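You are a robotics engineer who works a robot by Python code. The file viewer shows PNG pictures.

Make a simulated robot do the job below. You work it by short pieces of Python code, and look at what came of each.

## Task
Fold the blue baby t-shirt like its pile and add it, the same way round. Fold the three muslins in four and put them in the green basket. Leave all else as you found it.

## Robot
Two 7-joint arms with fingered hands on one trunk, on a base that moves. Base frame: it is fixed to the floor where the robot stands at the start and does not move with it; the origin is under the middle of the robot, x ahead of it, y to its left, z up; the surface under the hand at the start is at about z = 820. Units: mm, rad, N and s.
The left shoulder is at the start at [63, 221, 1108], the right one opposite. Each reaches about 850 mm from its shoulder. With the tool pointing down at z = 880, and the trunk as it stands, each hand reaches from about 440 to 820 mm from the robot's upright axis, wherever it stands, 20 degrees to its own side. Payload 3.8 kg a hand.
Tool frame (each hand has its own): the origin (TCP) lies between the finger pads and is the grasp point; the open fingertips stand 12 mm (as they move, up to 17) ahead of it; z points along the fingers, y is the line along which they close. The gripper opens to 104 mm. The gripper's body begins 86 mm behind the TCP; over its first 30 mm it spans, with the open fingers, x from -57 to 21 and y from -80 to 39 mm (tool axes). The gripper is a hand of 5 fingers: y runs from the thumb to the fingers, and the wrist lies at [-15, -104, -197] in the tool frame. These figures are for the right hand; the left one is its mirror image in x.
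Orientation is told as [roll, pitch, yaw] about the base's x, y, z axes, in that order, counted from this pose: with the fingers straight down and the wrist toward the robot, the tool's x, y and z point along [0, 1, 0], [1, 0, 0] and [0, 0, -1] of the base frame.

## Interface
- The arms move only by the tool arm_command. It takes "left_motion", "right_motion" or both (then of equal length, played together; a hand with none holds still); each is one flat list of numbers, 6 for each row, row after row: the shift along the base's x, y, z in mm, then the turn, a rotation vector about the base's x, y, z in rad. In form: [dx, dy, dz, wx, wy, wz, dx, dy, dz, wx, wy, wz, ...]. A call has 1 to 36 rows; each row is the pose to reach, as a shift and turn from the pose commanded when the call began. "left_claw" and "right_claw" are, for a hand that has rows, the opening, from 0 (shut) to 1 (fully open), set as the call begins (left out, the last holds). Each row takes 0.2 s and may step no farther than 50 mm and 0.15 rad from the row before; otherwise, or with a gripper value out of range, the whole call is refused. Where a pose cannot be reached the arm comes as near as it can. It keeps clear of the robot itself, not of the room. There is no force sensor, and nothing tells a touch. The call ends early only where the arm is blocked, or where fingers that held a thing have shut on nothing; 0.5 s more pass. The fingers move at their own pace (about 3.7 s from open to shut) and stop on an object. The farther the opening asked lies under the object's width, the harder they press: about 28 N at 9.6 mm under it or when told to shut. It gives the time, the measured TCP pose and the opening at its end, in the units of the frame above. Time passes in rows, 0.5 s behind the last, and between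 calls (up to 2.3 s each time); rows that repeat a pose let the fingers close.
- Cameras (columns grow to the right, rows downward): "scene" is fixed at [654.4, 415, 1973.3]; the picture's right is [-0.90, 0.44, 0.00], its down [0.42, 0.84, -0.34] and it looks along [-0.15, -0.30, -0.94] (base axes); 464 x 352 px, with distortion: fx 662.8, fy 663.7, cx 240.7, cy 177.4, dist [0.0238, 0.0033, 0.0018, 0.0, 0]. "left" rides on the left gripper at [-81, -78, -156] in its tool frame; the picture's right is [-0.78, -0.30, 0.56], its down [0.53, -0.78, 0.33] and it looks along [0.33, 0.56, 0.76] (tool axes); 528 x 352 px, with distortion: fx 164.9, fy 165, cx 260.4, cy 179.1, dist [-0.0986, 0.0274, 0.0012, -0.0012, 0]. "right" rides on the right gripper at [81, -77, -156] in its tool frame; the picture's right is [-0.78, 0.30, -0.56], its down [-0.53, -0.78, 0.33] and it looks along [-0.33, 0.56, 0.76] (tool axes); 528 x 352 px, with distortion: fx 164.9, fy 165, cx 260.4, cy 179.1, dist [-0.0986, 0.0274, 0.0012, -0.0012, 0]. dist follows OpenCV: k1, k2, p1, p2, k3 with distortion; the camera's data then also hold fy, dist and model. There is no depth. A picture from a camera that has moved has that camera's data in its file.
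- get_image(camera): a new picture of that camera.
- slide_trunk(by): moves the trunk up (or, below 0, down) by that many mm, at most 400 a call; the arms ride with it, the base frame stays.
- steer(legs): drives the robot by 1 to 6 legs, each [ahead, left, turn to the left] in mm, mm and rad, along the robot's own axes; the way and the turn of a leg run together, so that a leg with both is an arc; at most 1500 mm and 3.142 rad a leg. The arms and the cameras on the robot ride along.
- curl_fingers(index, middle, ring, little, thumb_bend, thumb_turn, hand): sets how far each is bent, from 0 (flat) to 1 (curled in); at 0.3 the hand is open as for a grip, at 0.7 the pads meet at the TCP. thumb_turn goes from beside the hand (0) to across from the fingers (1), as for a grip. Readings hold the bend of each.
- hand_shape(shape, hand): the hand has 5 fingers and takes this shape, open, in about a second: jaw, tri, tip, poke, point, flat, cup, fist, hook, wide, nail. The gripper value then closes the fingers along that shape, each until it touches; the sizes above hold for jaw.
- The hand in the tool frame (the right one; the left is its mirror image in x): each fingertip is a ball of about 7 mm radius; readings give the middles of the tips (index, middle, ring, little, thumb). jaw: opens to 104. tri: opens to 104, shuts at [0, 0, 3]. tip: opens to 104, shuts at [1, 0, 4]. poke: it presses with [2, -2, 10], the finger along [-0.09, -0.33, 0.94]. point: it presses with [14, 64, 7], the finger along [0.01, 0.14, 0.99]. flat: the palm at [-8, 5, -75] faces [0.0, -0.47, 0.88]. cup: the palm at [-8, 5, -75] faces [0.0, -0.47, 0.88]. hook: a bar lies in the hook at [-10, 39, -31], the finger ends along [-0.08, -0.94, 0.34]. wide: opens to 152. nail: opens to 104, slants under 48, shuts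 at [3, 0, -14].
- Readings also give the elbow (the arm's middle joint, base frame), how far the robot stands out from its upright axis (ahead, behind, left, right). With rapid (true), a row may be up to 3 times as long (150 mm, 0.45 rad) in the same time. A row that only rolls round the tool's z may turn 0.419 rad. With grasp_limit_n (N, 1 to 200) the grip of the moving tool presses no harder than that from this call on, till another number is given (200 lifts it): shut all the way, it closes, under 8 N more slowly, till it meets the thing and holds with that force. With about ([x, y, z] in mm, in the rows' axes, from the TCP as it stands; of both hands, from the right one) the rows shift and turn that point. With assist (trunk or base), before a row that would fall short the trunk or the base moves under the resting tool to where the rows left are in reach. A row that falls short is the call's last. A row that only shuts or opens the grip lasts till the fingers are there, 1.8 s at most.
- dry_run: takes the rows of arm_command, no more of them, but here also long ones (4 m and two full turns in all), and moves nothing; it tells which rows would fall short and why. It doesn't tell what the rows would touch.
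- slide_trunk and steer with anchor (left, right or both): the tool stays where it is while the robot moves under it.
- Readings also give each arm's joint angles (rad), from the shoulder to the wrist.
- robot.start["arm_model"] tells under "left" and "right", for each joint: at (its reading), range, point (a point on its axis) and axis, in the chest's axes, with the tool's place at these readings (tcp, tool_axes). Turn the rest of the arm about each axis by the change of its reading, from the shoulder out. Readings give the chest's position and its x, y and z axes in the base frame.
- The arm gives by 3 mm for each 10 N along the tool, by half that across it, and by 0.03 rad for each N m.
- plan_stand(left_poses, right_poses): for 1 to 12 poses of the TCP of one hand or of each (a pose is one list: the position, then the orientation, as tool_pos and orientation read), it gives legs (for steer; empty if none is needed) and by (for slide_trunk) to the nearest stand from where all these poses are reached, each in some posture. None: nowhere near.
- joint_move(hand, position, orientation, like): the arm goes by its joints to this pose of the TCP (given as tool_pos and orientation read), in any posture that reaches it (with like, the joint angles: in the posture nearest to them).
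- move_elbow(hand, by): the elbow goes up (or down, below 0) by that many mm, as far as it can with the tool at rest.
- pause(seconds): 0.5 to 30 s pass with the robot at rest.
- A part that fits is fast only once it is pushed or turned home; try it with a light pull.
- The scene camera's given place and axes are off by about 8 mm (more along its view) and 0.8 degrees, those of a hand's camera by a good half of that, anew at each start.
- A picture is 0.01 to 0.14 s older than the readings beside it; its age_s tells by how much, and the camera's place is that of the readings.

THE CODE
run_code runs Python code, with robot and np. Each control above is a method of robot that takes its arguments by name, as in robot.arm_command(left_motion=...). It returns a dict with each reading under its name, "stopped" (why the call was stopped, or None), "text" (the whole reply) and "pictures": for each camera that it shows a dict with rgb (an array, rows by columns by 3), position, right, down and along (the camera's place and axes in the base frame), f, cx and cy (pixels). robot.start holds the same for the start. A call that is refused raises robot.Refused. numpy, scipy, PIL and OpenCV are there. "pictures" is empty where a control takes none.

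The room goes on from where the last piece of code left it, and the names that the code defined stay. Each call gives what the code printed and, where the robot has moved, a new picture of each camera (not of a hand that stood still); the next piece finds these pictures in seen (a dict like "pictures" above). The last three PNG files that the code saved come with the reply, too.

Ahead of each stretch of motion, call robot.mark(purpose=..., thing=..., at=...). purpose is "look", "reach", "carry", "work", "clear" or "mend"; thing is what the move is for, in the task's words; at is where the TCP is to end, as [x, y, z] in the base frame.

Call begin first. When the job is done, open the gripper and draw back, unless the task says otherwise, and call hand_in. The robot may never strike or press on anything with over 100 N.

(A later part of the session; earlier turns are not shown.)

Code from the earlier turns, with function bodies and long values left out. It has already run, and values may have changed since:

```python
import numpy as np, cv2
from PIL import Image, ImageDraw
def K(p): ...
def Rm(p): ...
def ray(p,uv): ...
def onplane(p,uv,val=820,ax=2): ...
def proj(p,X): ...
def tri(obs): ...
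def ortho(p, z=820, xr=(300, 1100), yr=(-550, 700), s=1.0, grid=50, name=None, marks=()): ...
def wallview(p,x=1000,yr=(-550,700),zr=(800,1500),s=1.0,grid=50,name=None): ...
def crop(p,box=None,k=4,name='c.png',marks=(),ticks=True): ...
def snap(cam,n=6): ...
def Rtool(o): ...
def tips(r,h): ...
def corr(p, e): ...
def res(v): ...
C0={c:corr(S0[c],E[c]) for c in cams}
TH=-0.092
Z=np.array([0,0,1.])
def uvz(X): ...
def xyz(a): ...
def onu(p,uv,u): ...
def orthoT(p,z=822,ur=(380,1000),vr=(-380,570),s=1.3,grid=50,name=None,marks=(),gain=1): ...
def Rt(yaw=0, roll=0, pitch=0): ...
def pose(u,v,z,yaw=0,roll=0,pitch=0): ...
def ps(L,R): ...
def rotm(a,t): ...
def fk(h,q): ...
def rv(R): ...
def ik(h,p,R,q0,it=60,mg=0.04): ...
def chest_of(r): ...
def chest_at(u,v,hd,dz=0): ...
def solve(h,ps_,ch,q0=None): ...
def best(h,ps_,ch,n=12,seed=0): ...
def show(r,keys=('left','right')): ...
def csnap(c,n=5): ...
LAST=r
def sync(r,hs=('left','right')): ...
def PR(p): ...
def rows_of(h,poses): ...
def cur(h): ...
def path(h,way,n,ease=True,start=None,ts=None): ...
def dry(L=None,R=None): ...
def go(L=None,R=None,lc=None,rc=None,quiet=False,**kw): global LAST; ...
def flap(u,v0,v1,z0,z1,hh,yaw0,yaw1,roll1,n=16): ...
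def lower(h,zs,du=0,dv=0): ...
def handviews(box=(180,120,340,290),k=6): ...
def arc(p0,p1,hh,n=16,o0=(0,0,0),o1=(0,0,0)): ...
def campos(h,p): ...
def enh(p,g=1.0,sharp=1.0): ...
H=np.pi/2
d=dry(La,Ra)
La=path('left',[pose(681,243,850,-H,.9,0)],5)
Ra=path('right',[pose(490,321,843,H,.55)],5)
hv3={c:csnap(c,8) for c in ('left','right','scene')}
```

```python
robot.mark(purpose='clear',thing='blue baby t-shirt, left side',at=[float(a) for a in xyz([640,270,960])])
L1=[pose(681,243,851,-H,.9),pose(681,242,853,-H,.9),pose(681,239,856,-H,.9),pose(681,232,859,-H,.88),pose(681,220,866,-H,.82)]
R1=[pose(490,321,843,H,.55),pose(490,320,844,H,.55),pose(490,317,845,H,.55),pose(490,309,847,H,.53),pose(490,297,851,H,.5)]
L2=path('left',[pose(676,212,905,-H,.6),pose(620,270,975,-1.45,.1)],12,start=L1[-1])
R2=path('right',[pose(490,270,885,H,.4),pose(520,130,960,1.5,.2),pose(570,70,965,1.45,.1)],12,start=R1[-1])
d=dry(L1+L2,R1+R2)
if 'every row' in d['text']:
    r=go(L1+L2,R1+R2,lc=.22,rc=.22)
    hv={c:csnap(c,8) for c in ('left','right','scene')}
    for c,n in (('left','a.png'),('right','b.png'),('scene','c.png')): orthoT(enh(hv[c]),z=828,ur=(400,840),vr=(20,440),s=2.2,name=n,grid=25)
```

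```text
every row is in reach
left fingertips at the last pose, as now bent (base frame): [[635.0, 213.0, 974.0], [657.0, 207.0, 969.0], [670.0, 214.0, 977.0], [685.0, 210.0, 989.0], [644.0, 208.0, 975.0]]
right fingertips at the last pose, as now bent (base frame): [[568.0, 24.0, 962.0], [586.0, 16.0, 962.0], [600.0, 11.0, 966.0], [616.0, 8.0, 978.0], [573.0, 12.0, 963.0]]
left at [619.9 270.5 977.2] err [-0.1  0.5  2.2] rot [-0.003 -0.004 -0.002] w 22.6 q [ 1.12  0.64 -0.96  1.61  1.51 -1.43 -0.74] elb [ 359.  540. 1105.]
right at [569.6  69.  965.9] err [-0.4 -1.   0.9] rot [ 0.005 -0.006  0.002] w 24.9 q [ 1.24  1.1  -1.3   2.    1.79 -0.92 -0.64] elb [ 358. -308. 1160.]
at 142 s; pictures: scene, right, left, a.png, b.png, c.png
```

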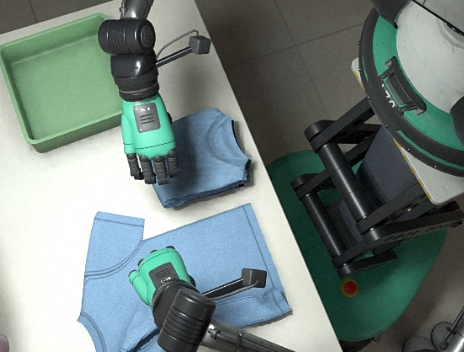

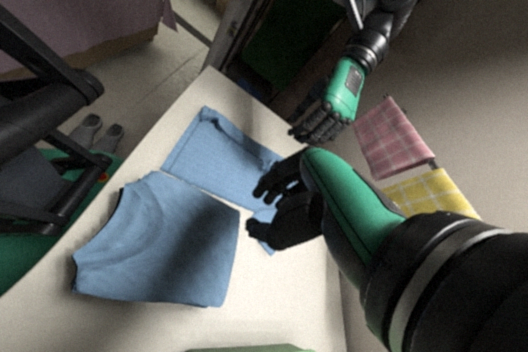

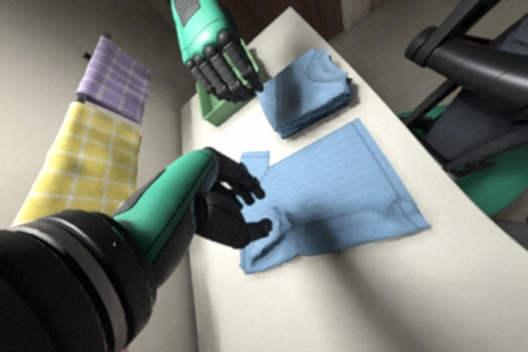

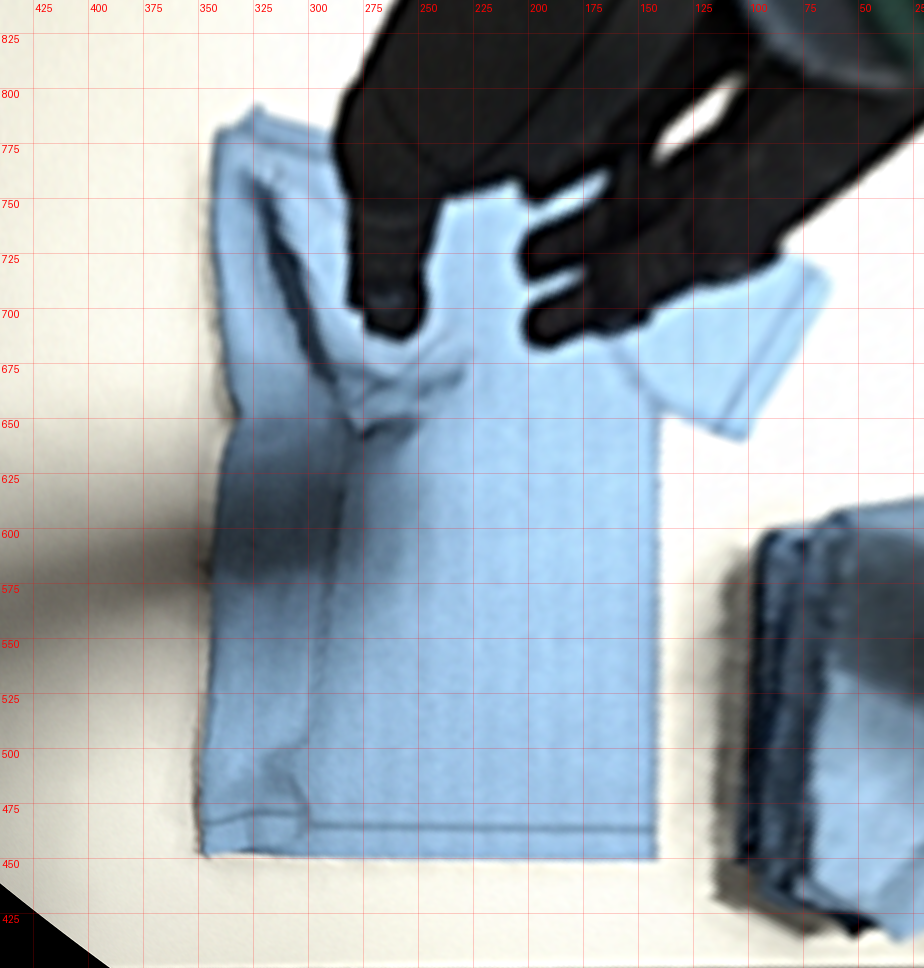

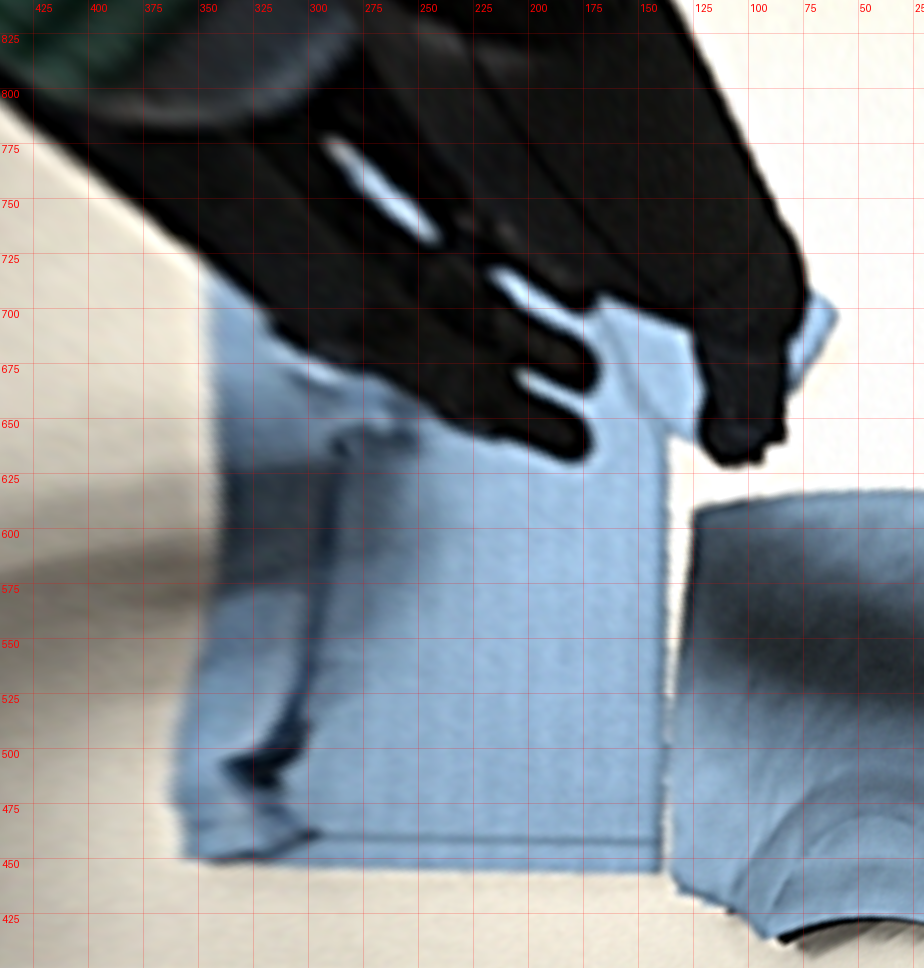

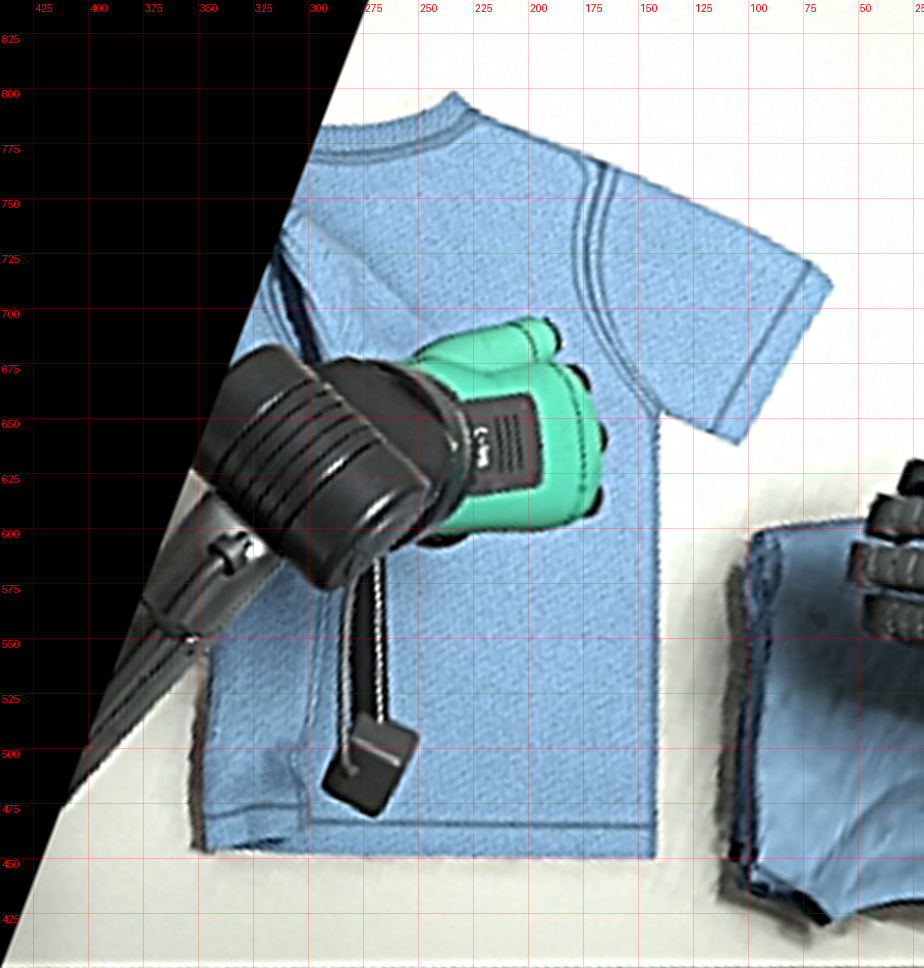

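```python
robot.mark(purpose='reach',thing='blue baby t-shirt, right cuff and right side edge',at=[float(a) for a in xyz([702,83,831])])
La=path('left',[pose(505,175,915,-H,0),pose(480,156,856,-H,0)],12)
Ra=path('right',[pose(675,76,925,1.25,.08),pose(702,83,852,1.2,.08)],12)
Lf=arc((480,166,836),(480,226,846),38,14,(-H,0,0),(-H,-.55,0))
Rf=arc((706,95,831),(706,283,858),90,14,(1.2,.08,0),(1.75,-.75,0))
d=dry(La+Lf,Ra+Rf)
if 'every row' in d['text']:
    r=go(La,Ra,lc=.2,rc=.23)
    hv={c:csnap(c,8) for c in ('left','right')}
    for c,n in (('left','a.png'),('right','b.png')):
        T=tips(r,c);print(uvz(T).round(1));T2=T.copy();T2[:,2]=825 if c=='left' else 820
        crop(enh(hv[c],.8),(170,120,360,290),5,n,marks=np.r_[T,T2])
```

```text
right hand would fall short: row 22, 23, 24, 25, 26 (row 22: joint 2 at its end (1 is at the shoulder); short by 20.0 mm and 0.07 rad; no clear posture reaches the last pose from here; it does with the base 71.0 mm ahead and 71.0 to the left and the trunk moved by -150.0; with assist the robot looks for a place from which the rows are in reach)
left fingertips at the last pose, as now bent (base frame): [[490.0, 163.0, 854.0], [507.0, 162.0, 854.0], [523.0, 162.0, 858.0], [540.0, 166.0, 869.0], [499.0, 196.0, 835.0]]
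right fingertips at the last pose, as now bent (base frame): [[720.0, 228.0, 844.0], [737.0, 229.0, 842.0], [753.0, 232.0, 843.0], [770.0, 243.0, 850.0], [730.0, 201.0, 870.0]]
at 142 s; pictures: scene
```

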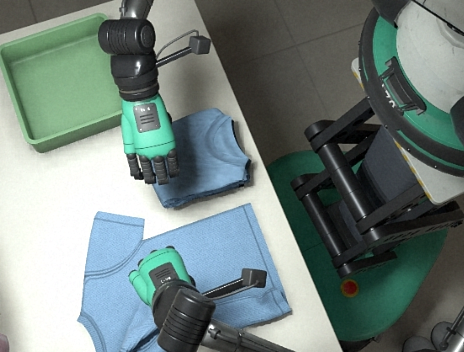

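```python
ch=chest_of(LAST);print(uvz(ch[0]),LAST['robot x, y, heading'])
for yaw in (1.2,1.5,1.8):
  for pit in (0,-.3,-.5):
    print(yaw,pit,[round(best('right',pose(704,283,858,yaw,ro,pit),ch,n=4)[1]) for ro in (0,-.2,-.4,-.6,-.8)])
for b in [(170,140,.09),(150,140,.2),(170,140,.2)]:
    cp,cR=ch;b1=LAST['robot x, y, heading'];Rz=rotm(Z,b[2]+TH-b1[2]);c2=(xyz([b[0],b[1],0])+Rz@(cp-np.r_[b1[:2],0]),Rz@cR)
    print(b,[round(best('right',pose(704,283,858,1.5,ro,-.3),c2,n=4)[1]) for ro in (0,-.2,-.4,-.6,-.8)],round(best('left',pose(480,226,846,-H,-.55),c2,n=4)[1]))
```

```text
[ 130.19   142.162 1217.4  ] [151.6, 129.1, -0.003]
1.2 0 [0, 0, 0, 12, 33]
1.2 -0.3 [0, 0, 0, 0, 5]
1.2 -0.5 [0, 0, 0, 0, 0]
1.5 0 [0, 0, 9, 26, 47]
1.5 -0.3 [0, 0, 0, 0, 19]
1.5 -0.5 [0, 0, 0, 0, 0]
1.8 0 [9, 22, 48, 45, 64]
1.8 -0.3 [0, 0, 0, 15, 38]
1.8 -0.5 [0, 0, 0, 0, 18]
(170, 140, 0.09) [0, 0, 0, 0, 8] 0
(150, 140, 0.2) [0, 0, 0, 0, 0] 0
(170, 140, 0.2) [0, 0, 0, 0, 0] 0
at 142 s; pictures: none, as the robot has not moved
```

```python
Rf=arc((706,95,831),(704,283,858),90,14,(1.2,.08,0),(1.5,-.55,-.35))
d=dry(La+Lf,Ra+Rf)
if 'every row' in d['text']:
    r=go(La,Ra,lc=.2,rc=.23)
    hv={c:csnap(c,8) for c in ('left','right')}
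    for c,n in (('left','a.png'),('right','b.png')):
        T=tips(r,c);print(uvz(T).round(1));T2=T.copy();T2[:,2]=825 if c=='left' else 820
        crop(enh(hv[c],.8),(170,120,360,290),5,n,marks=np.r_[T,T2])
```

```text
every row is in reach
left fingertips at the last pose, as now bent (base frame): [[490.0, 163.0, 854.0], [507.0, 162.0, 854.0], [523.0, 162.0, 858.0], [540.0, 166.0, 869.0], [499.0, 196.0, 835.0]]
right fingertips at the last pose, as now bent (base frame): [[725.0, 231.0, 845.0], [741.0, 232.0, 850.0], [755.0, 234.0, 859.0], [766.0, 243.0, 873.0], [725.0, 199.0, 866.0]]
left at [479.3 156.1 858. ] err [-0.7  0.1  2. ] rot [-0.005  0.     0.001] w 20.4 q [ 0.8   0.64 -1.14  1.96  1.26 -1.12 -0.58] elb [ 310.  535. 1037.]
right at [700.9  82.1 852.7] err [-1.1 -0.9  0.7] rot [-0.002 -0.006  0.005] w 25.6 q [ 1.17  0.73 -1.37  1.36  1.72 -0.78 -0.71] elb [ 418. -227. 1113.]
[[473.6 138.7 854.3]
 [490.3 139.4 854.1]
 [507.2 137.5 858. ]
 [522.4 135.7 870.4]
 [479.  174.6 854.5]]
[[702.5 103.  849.5]
 [718.2  96.3 850.4]
 [733.2  90.7 853.1]
 [748.2  85.1 867. ]
 [693.5  63.5 848.4]]
at 145 s; pictures: scene, right, left, a.png, b.png
```

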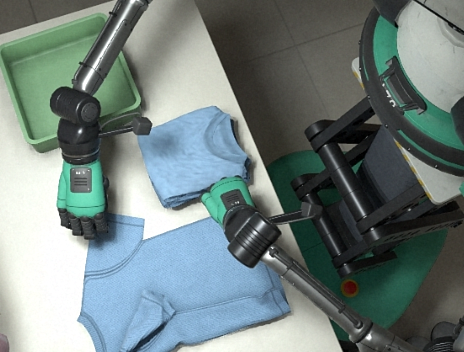

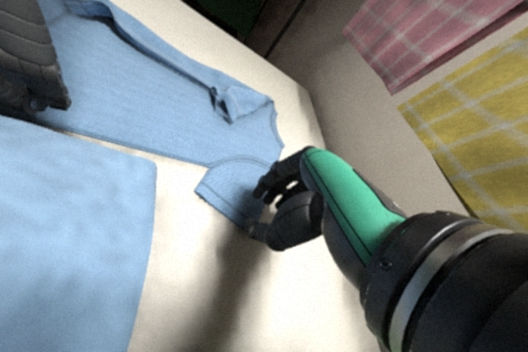

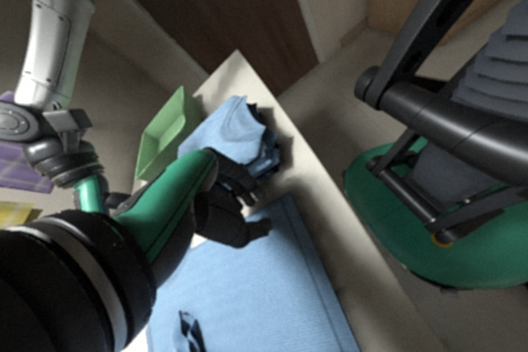

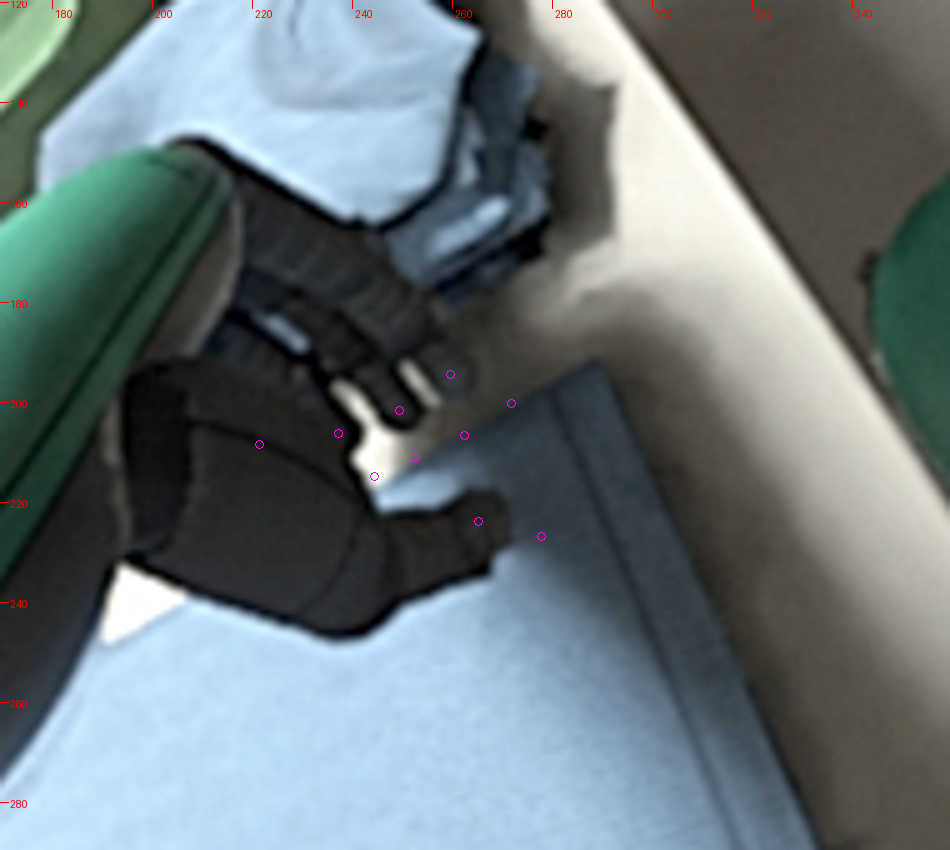

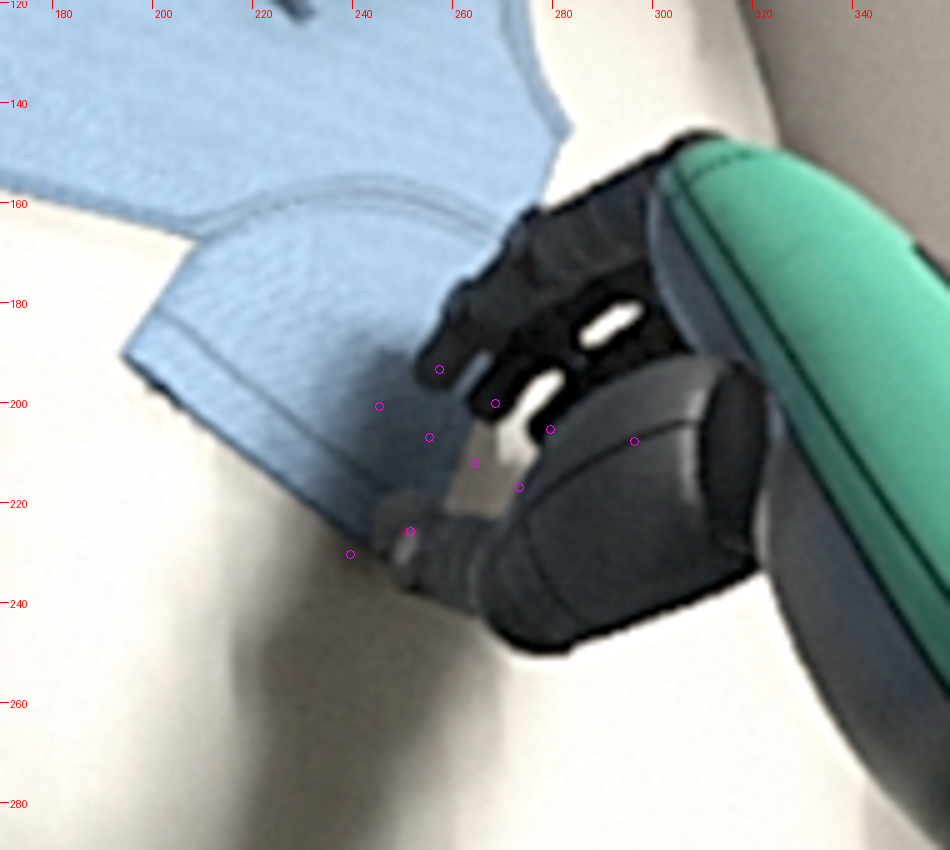

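```python
r=go([pose(480,155,z,-H,0) for z in (846,838,833,830.5)],[pose(702,83,z,1.2,.08) for z in (844,837,832,829.5)])
print(r['left_fingertips'],r['right_fingertips'])
```

```text
left at [480.  154.9 836.8] err [ 0.  -0.1  6.3] rot [-0.005 -0.003  0.002] w 20.4 q [ 0.77  0.63 -1.16  1.92  1.24 -1.08 -0.61] elb [ 307.  530. 1031.]
right at [700.9  82.8 830.7] err [-1.1 -0.2  1.2] rot [-0.001 -0.008  0.004] w 25.7 q [ 1.13  0.7  -1.37  1.32  1.73 -0.76 -0.75] elb [ 417. -220. 1102.]
[[-5.7, 17.4, 3.8], [11.0, 16.7, 4.0], [27.9, 18.6, 0.1], [43.1, 20.5, -12.3], [0.5, -19.2, 2.6]] [[5.9, 19.7, 4.8], [-11.1, 19.2, 3.5], [-27.1, 19.5, 0.4], [-42.8, 20.7, -13.8], [0.2, -20.3, 2.8]]
at 147 s; pictures: scene, right, left
```

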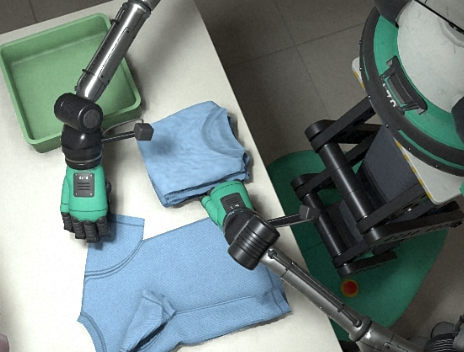

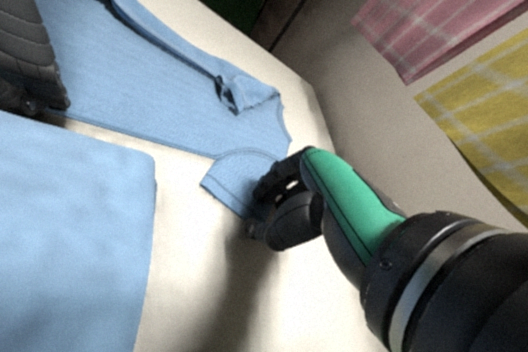

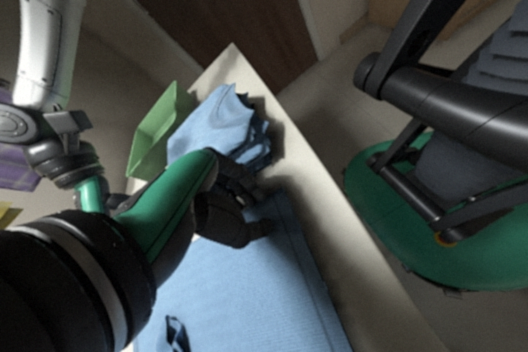

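```python
sc=csnap('scene',8)
a=orthoT(C0['scene'],z=872,ur=(390,650),vr=(-100,200),s=2.4,grid=20)
b=orthoT(sc,z=872,ur=(390,650),vr=(-100,200),s=2.4,grid=20)
im=Image.new('RGB',(a.width*2,a.height));im.paste(a,(0,0));im.paste(b,(a.width,0));im.save('a.png')
hv={c:csnap(c,8) for c in ('left','right')}
crop(enh(hv['left'],.7),(150,70,330,260),5,'b.png')
crop(enh(hv['right'],.7),(0,0,200,200),5,'c.png')
```

```text
at 148 s; pictures: a.png, b.png, c.png
```

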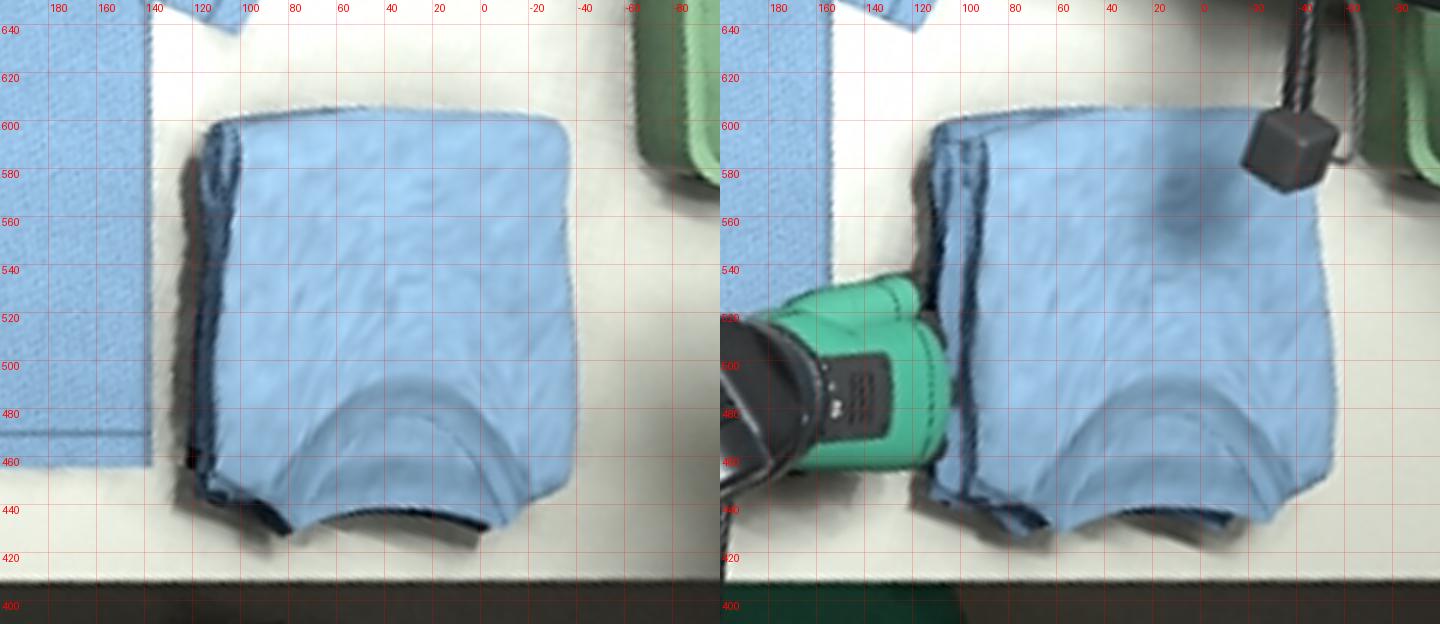

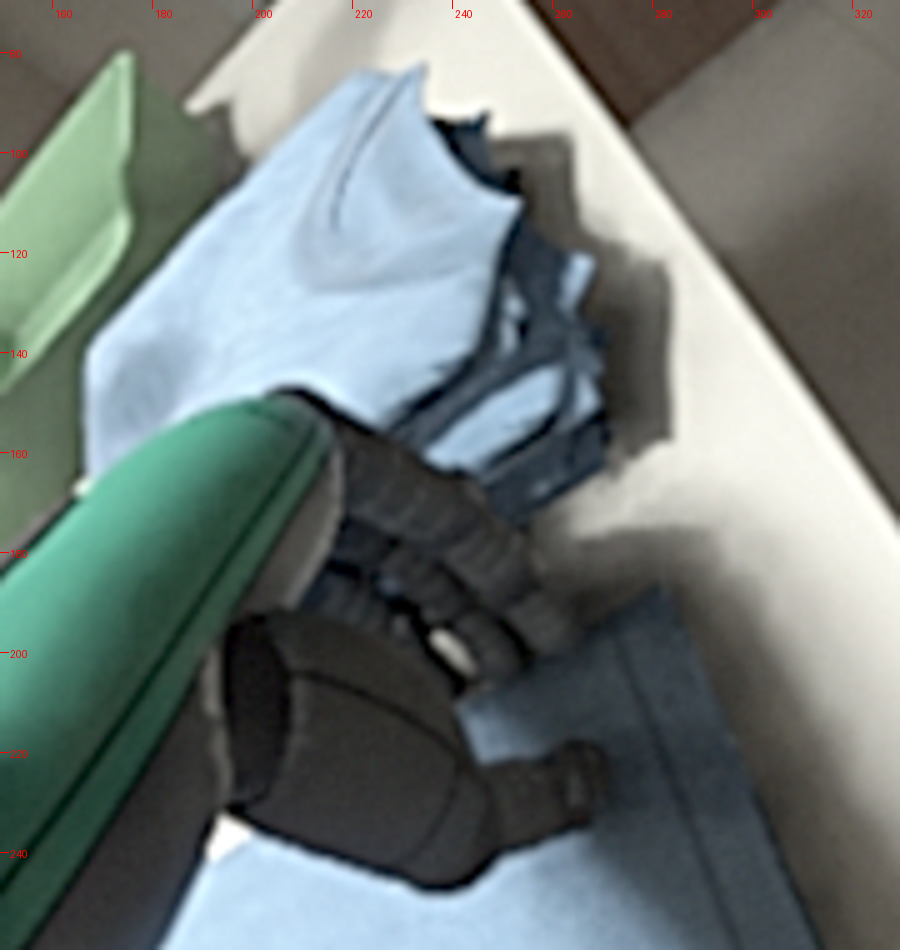

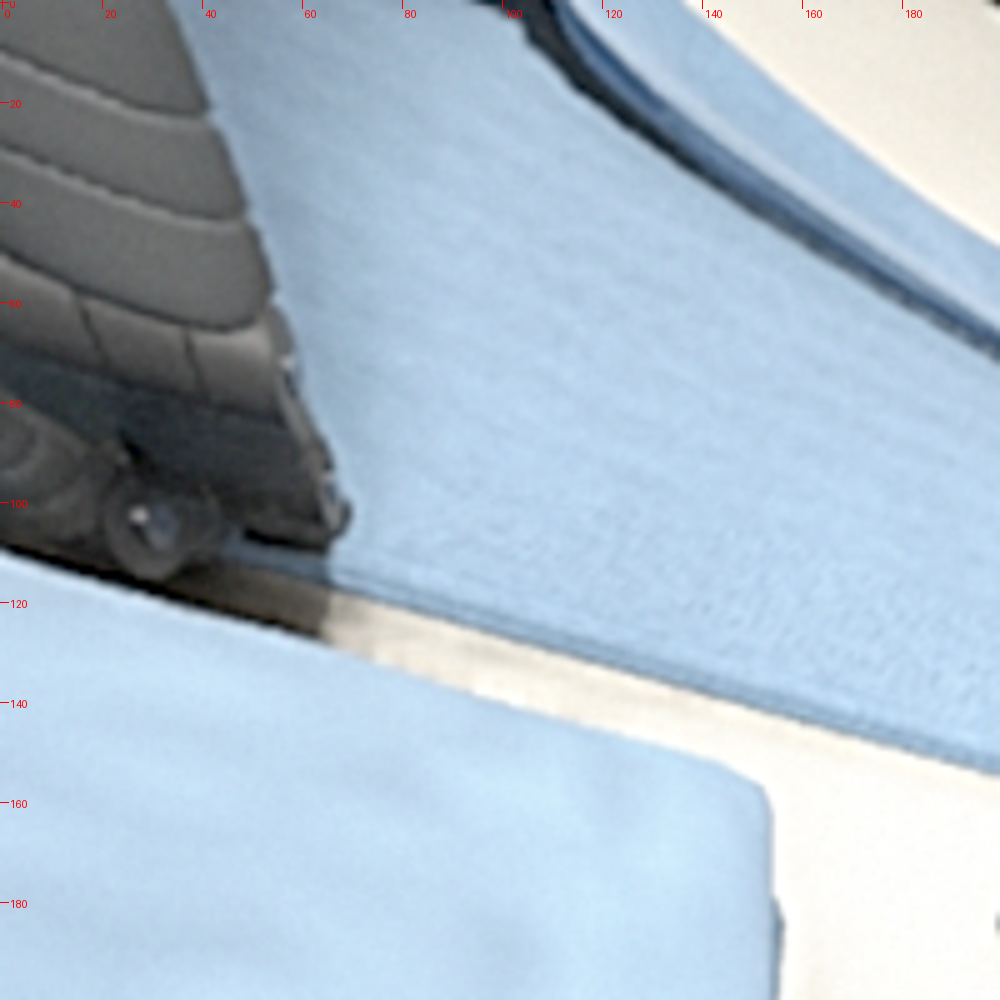

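```python
r=go([pose(480,155,831.5,-H,0)],[pose(702,83,827,1.2,.08)])
La=[pose(480,155+min(11,2.6*i),831.5,-H,0) for i in range(1,8)]
Ra=[pose(702+.36*min(12,2.6*i),83+.93*min(12,2.6*i),827,1.2,.08) for i in range(1,8)]
r=go(La,Ra,lc=0,rc=0)
print(r['left_fingertips'],r['right_fingertips'])
hv=handviews((190,140,330,270),7)
orthoT(csnap('scene'),z=824,ur=(400,840),vr=(20,440),s=2.2,name='c.png',grid=25)
```

```text
left at [479.7 154.7 835.9] err [-0.3 -0.3  4.4] rot [-0.005 -0.001  0.002] w 20.0 q [ 0.77  0.63 -1.16  1.92  1.24 -1.08 -0.62] elb [ 307.  531. 1030.]
right at [700.7  82.5 829.9] err [-1.3 -0.5  2.9] rot [-0.003 -0.007  0.003] w 26.0 q [ 1.13  0.7  -1.37  1.31  1.72 -0.76 -0.75] elb [ 417. -220. 1102.]
left at [479.6 165.2 836.1] err [-0.4 -0.8  4.6] rot [-0.01   0.001  0.001] w 2.9 q [ 0.76  0.66 -1.15  1.93  1.26 -1.08 -0.64] elb [ 301.  538. 1033.]
right at [705.   93.3 828.3] err [-1.3 -0.9  1.3] rot [-0.001 -0.008  0.004] w 1.8 q [ 1.13  0.66 -1.37  1.28  1.72 -0.76 -0.75] elb [ 421. -210. 1100.]
[[-3.6, 8.3, 4.2], [11.5, 6.9, 2.9], [28.0, 3.0, 0.6], [43.3, 4.0, -11.5], [2.7, -1.8, -1.4]] [[12.7, 3.8, 2.6], [-12.1, 8.3, 3.3], [-27.4, 2.8, 0.4], [-42.2, 5.0, -12.9], [0.4, 5.5, -3.0]]
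at 152 s; pictures: scene, right, left, a.png, b.png, c.png
```

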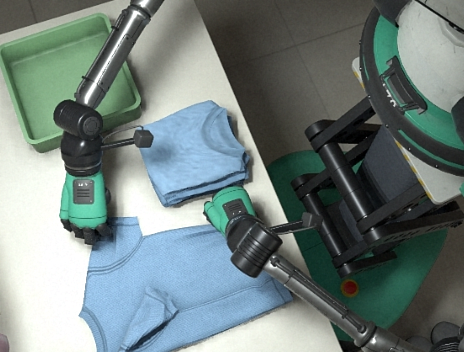

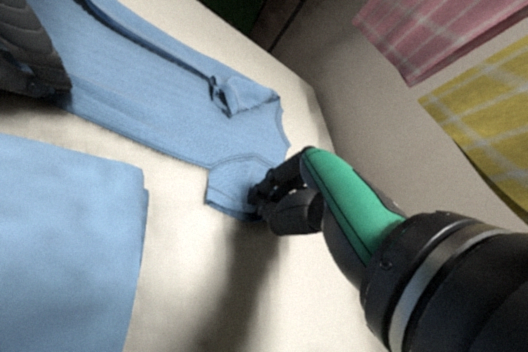

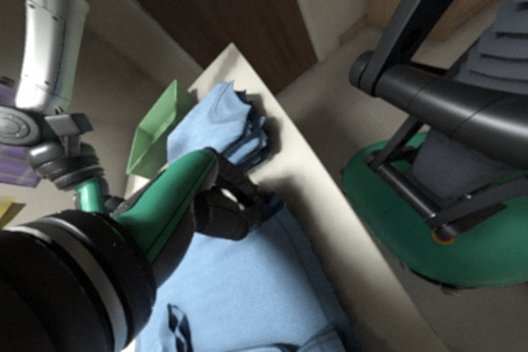

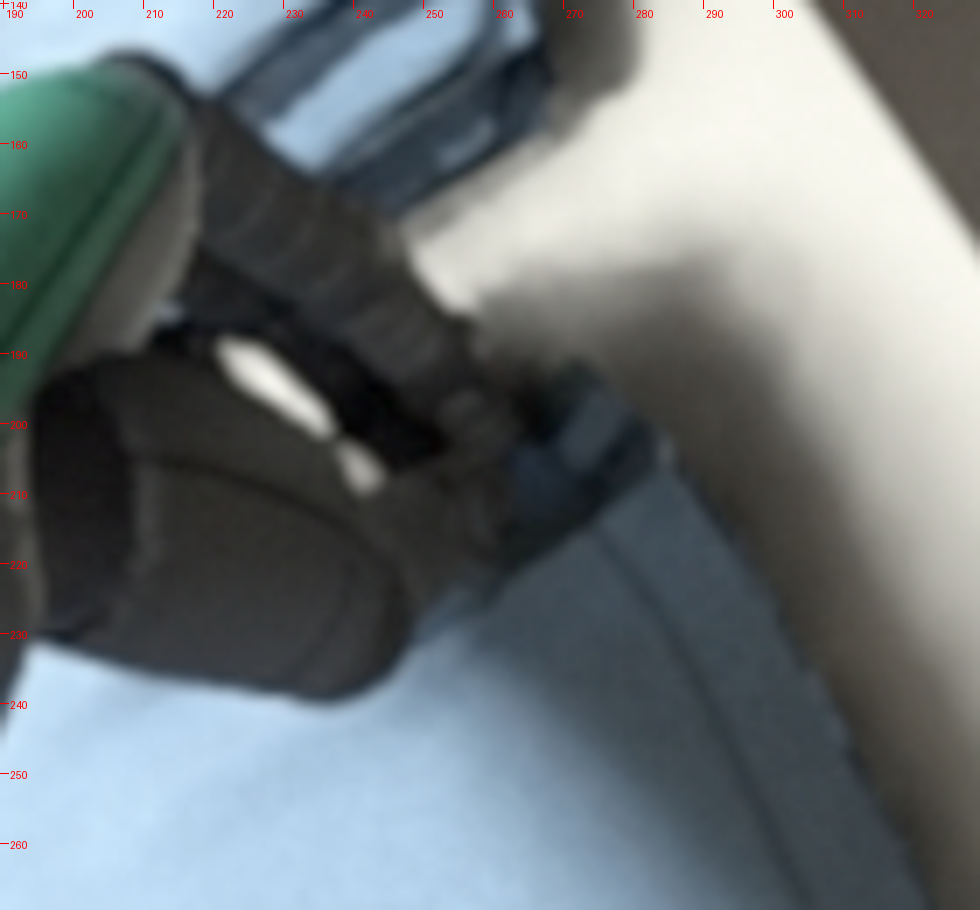

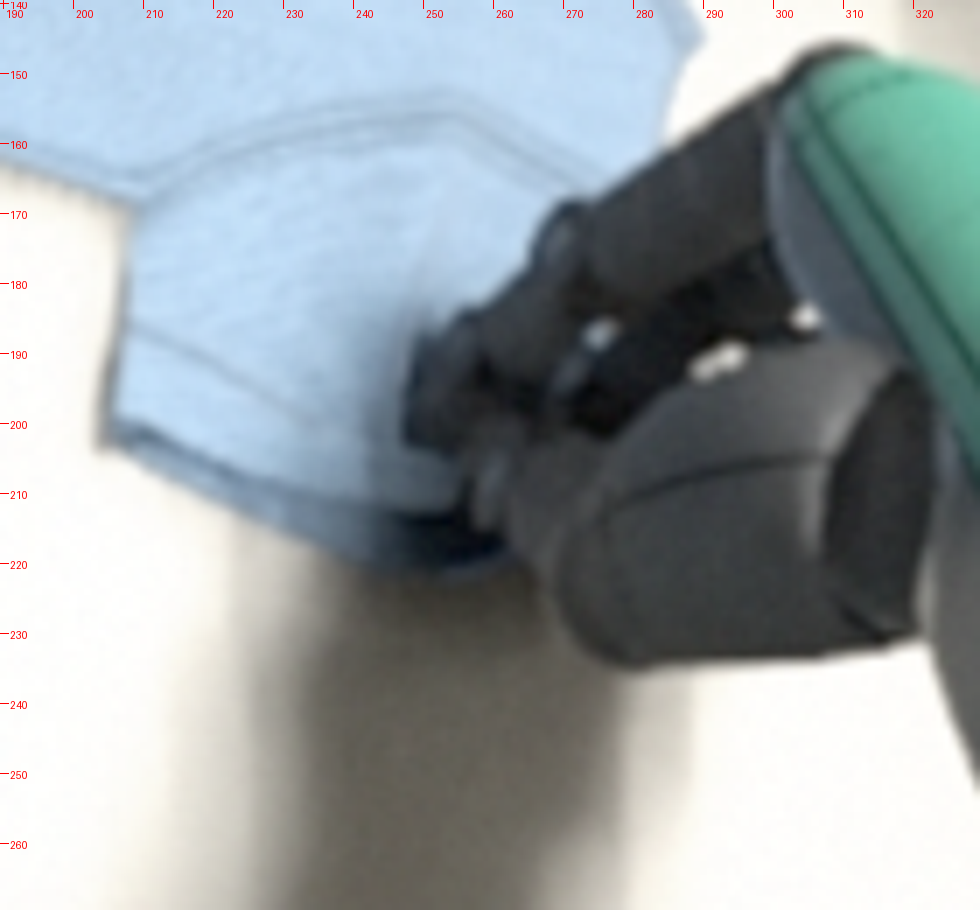

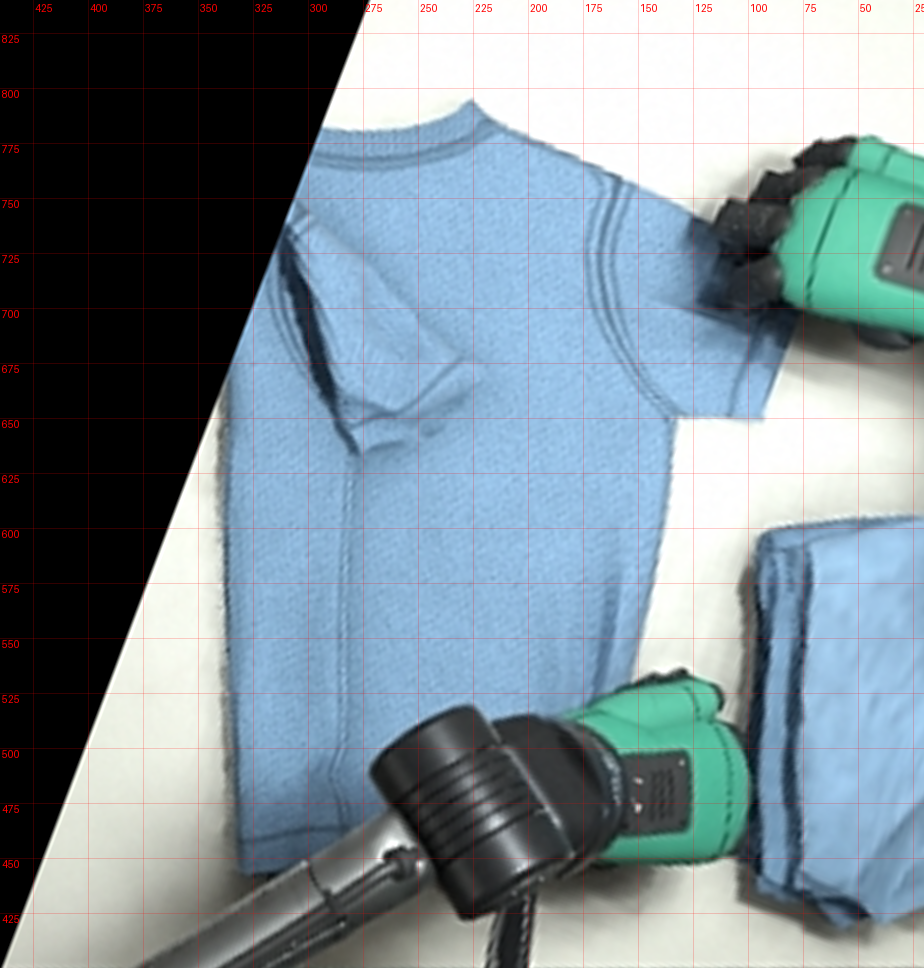

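```python
robot.mark(purpose='work',thing='blue baby t-shirt, fold the right side in',at=[float(a) for a in xyz([704,277,858])])
La=path('left',[pose(480,172,855,-H,-.1),pose(480,186,866,-H,-.3),pose(480,197,862,-H,-.48),pose(480,203,854,-H,-.6)],16,ts=[.25,.52,.8,1])
Ra=path('right',[pose(705,125,893,1.28,-.05,-.05),pose(704,198,926,1.38,-.25,-.17),pose(703,248,900,1.47,-.45,-.3),pose(702,266,868,1.5,-.55,-.35)],16,ts=[.25,.52,.8,1])
d=dry(La,Ra)
if 'every row' in d['text']:
    r=go(La,Ra)
    hv={c:csnap(c,8) for c in ('left','right','scene')}
    crop(enh(hv['left'],.7),(150,90,380,300),4.5,'a.png')
    crop(enh(hv['right'],.8),(100,90,360,320),4,'b.png')
    orthoT(enh(hv['scene']),z=828,ur=(400,840),vr=(20,440),s=2.2,name='c.png',grid=25)
```

```text
every row is in reach
left fingertips at the last pose, as now bent (base frame): [[491.0, 149.0, 857.0], [507.0, 150.0, 857.0], [524.0, 153.0, 857.0], [539.0, 158.0, 868.0], [498.0, 159.0, 856.0]]
right fingertips at the last pose, as now bent (base frame): [[716.0, 203.0, 860.0], [737.0, 206.0, 866.0], [748.0, 202.0, 878.0], [760.0, 211.0, 891.0], [724.0, 208.0, 868.0]]
left at [479.7 203.4 856.1] err [-0.3  0.4  2.1] rot [-0.001 -0.004  0.001] w 0.0 q [ 0.4   0.83 -0.81  1.81  2.06 -0.94 -1.48] elb [ 219.  574. 1020.]
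right at [700.7 265.7 869.2] err [-1.3 -0.3  1.2] rot [-0.    -0.003  0.007] w 0.0 q [ 1.43 -0.08 -1.66  0.9   1.2  -1.12 -0.55] elb [ 465.    2. 1151.]
at 156 s; pictures: scene, right, left, a.png, b.png, c.png
```

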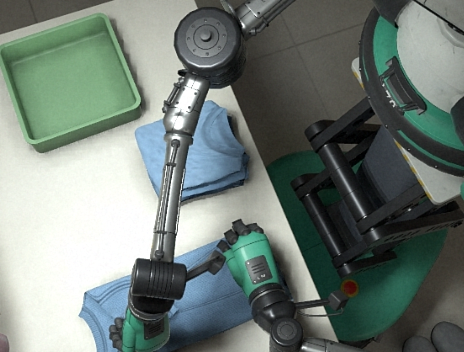

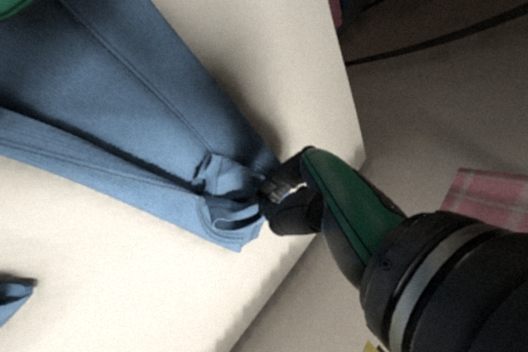

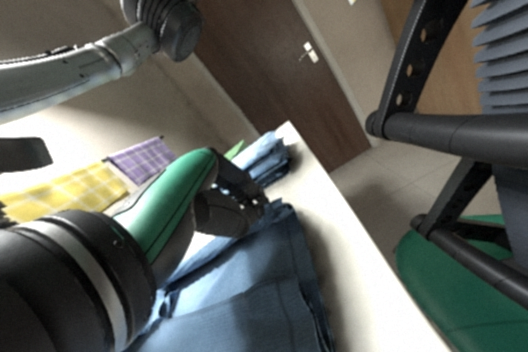

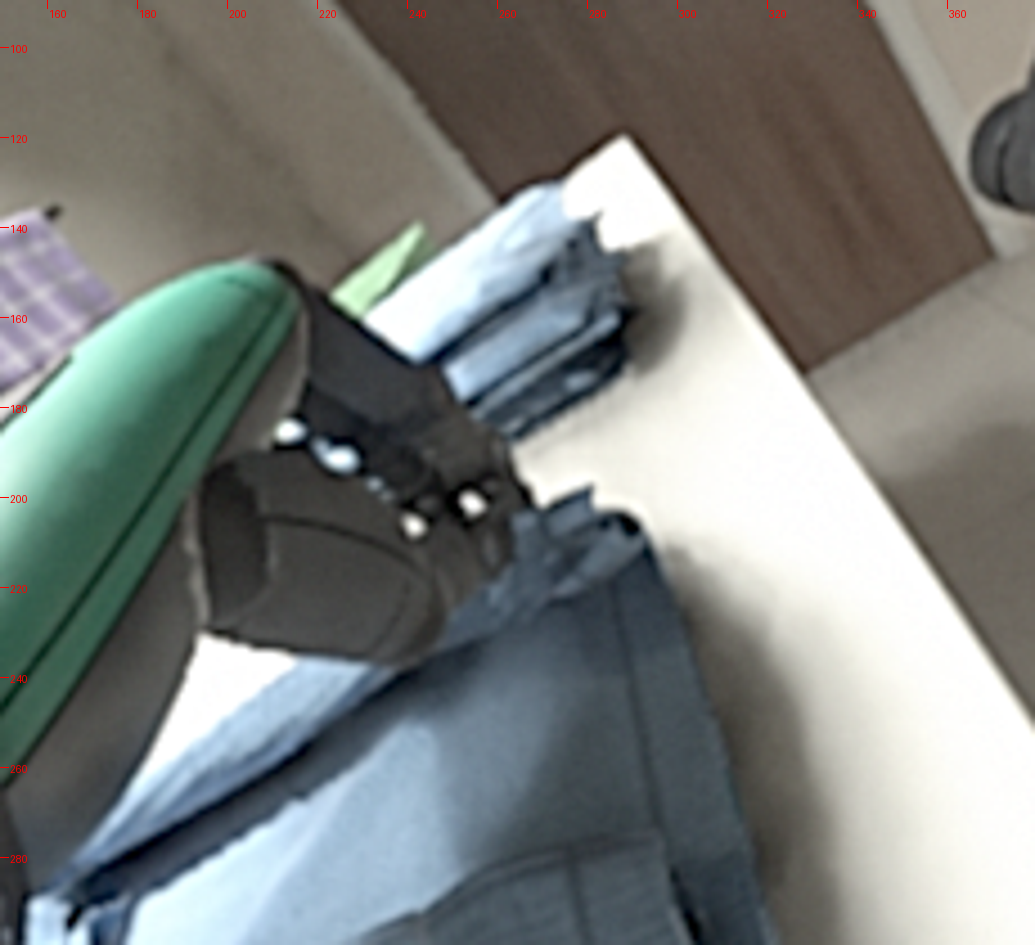

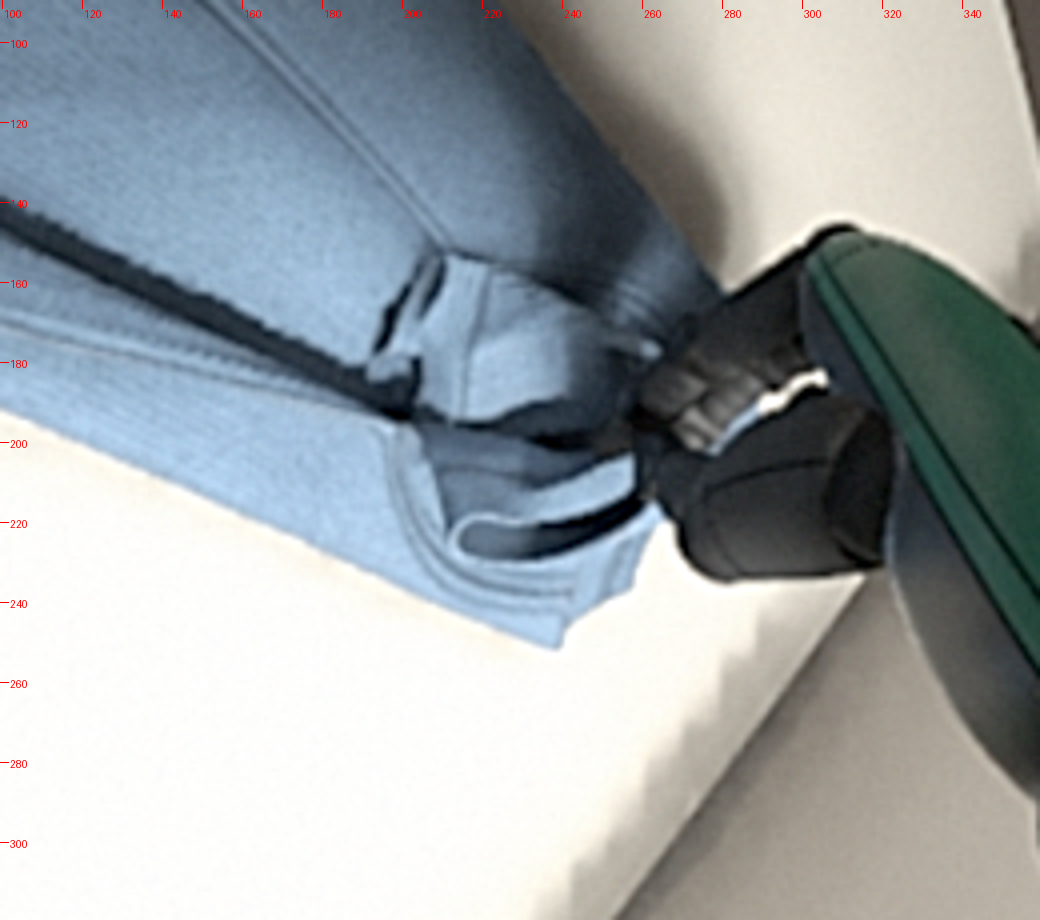

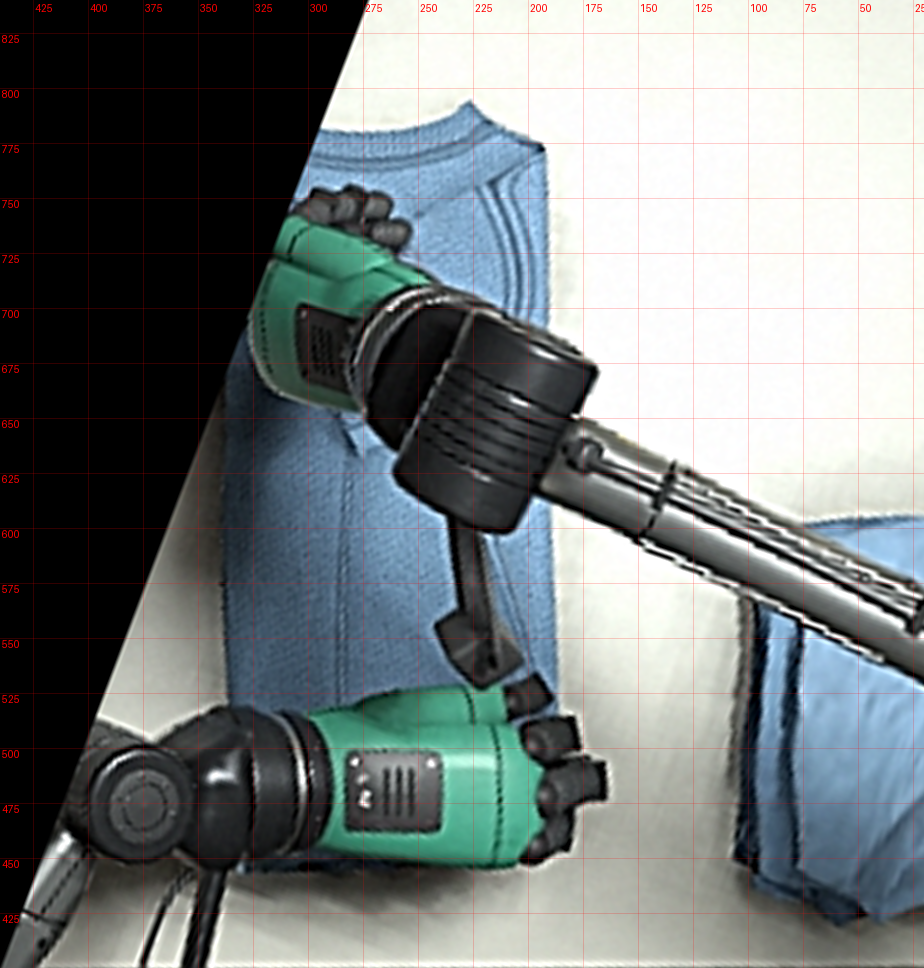

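```python
r=go([pose(480,205,851,-H,-.6),pose(480,206,849,-H,-.6)],[pose(702,273,865,1.5,-.55,-.35),pose(702,277,863,1.5,-.55,-.35)],quiet=True)
robot.mark(purpose='clear',thing='blue baby t-shirt, right side',at=[float(a) for a in xyz([700,170,950])])
L1=[pose(480,206,849,-H,-.6),pose(480,207,849,-H,-.58),pose(480,211,849,-H,-.53),pose(480,219,849,-H,-.46),pose(480,230,849,-H,-.38),pose(480,242,849,-H,-.32),pose(480,254,851,-H,-.3),pose(482,264,858,-H,-.3)]
R1=[pose(702,277,863,1.5,-.55,-.35),pose(702,278,864,1.5,-.54,-.35),pose(702,282,865,1.5,-.5,-.35),pose(702,290,865,1.5,-.43,-.35),pose(702,300,865,1.5,-.35,-.35),pose(702,311,865,1.5,-.28,-.35),pose(702,321,867,1.5,-.22,-.35),pose(702,328,875,1.5,-.18,-.35)]
L2=path('left',[pose(495,285,895,-H,-.25),pose(580,370,950,-1.45,-.1,-.1)],11,start=L1[-1])
R2=path('right',[pose(700,310,925,1.5,-.1,-.3),pose(680,150,955,1.45,.05,-.15)],11,start=R1[-1])
d=dry(L1+L2,R1+R2)
if 'every row' in d['text']:
    r=go(L1+L2,R1+R2,lc=.16,rc=.16)
    hv={c:csnap(c,8) for c in ('left','right','scene')}
    for c,n in (('left','a.png'),('right','b.png'),('scene','c.png')): orthoT(enh(hv[c]),z=830,ur=(400,840),vr=(20,440),s=2.2,name=n,grid=25)
```

```text
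every row is in reach
left fingertips at the last pose, as now bent (base frame): [[605.0, 308.0, 948.0], [623.0, 308.0, 950.0], [638.0, 316.0, 953.0], [653.0, 316.0, 968.0], [612.0, 315.0, 952.0]]
right fingertips at the last pose, as now bent (base frame): [[685.0, 96.0, 952.0], [705.0, 95.0, 953.0], [716.0, 82.0, 960.0], [731.0, 81.0, 975.0], [693.0, 94.0, 961.0]]
left at [579.3 370.8 952.1] err [-0.7  0.8  2.1] rot [-0.003 -0.002 -0.001] w 18.3 q [ 0.84  1.04 -0.8   1.77  1.82 -1.21 -1.09] elb [ 257.  618. 1111.]
right at [678.8 149.9 956. ] err [-1.2 -0.1  1. ] rot [ 0.001 -0.005  0.001] w 17.8 q [ 1.29  0.68 -1.29  1.58  1.57 -0.93 -0.64] elb [ 434. -214. 1138.]
at 162 s; pictures: scene, right, left, a.png, b.png, c.png
```

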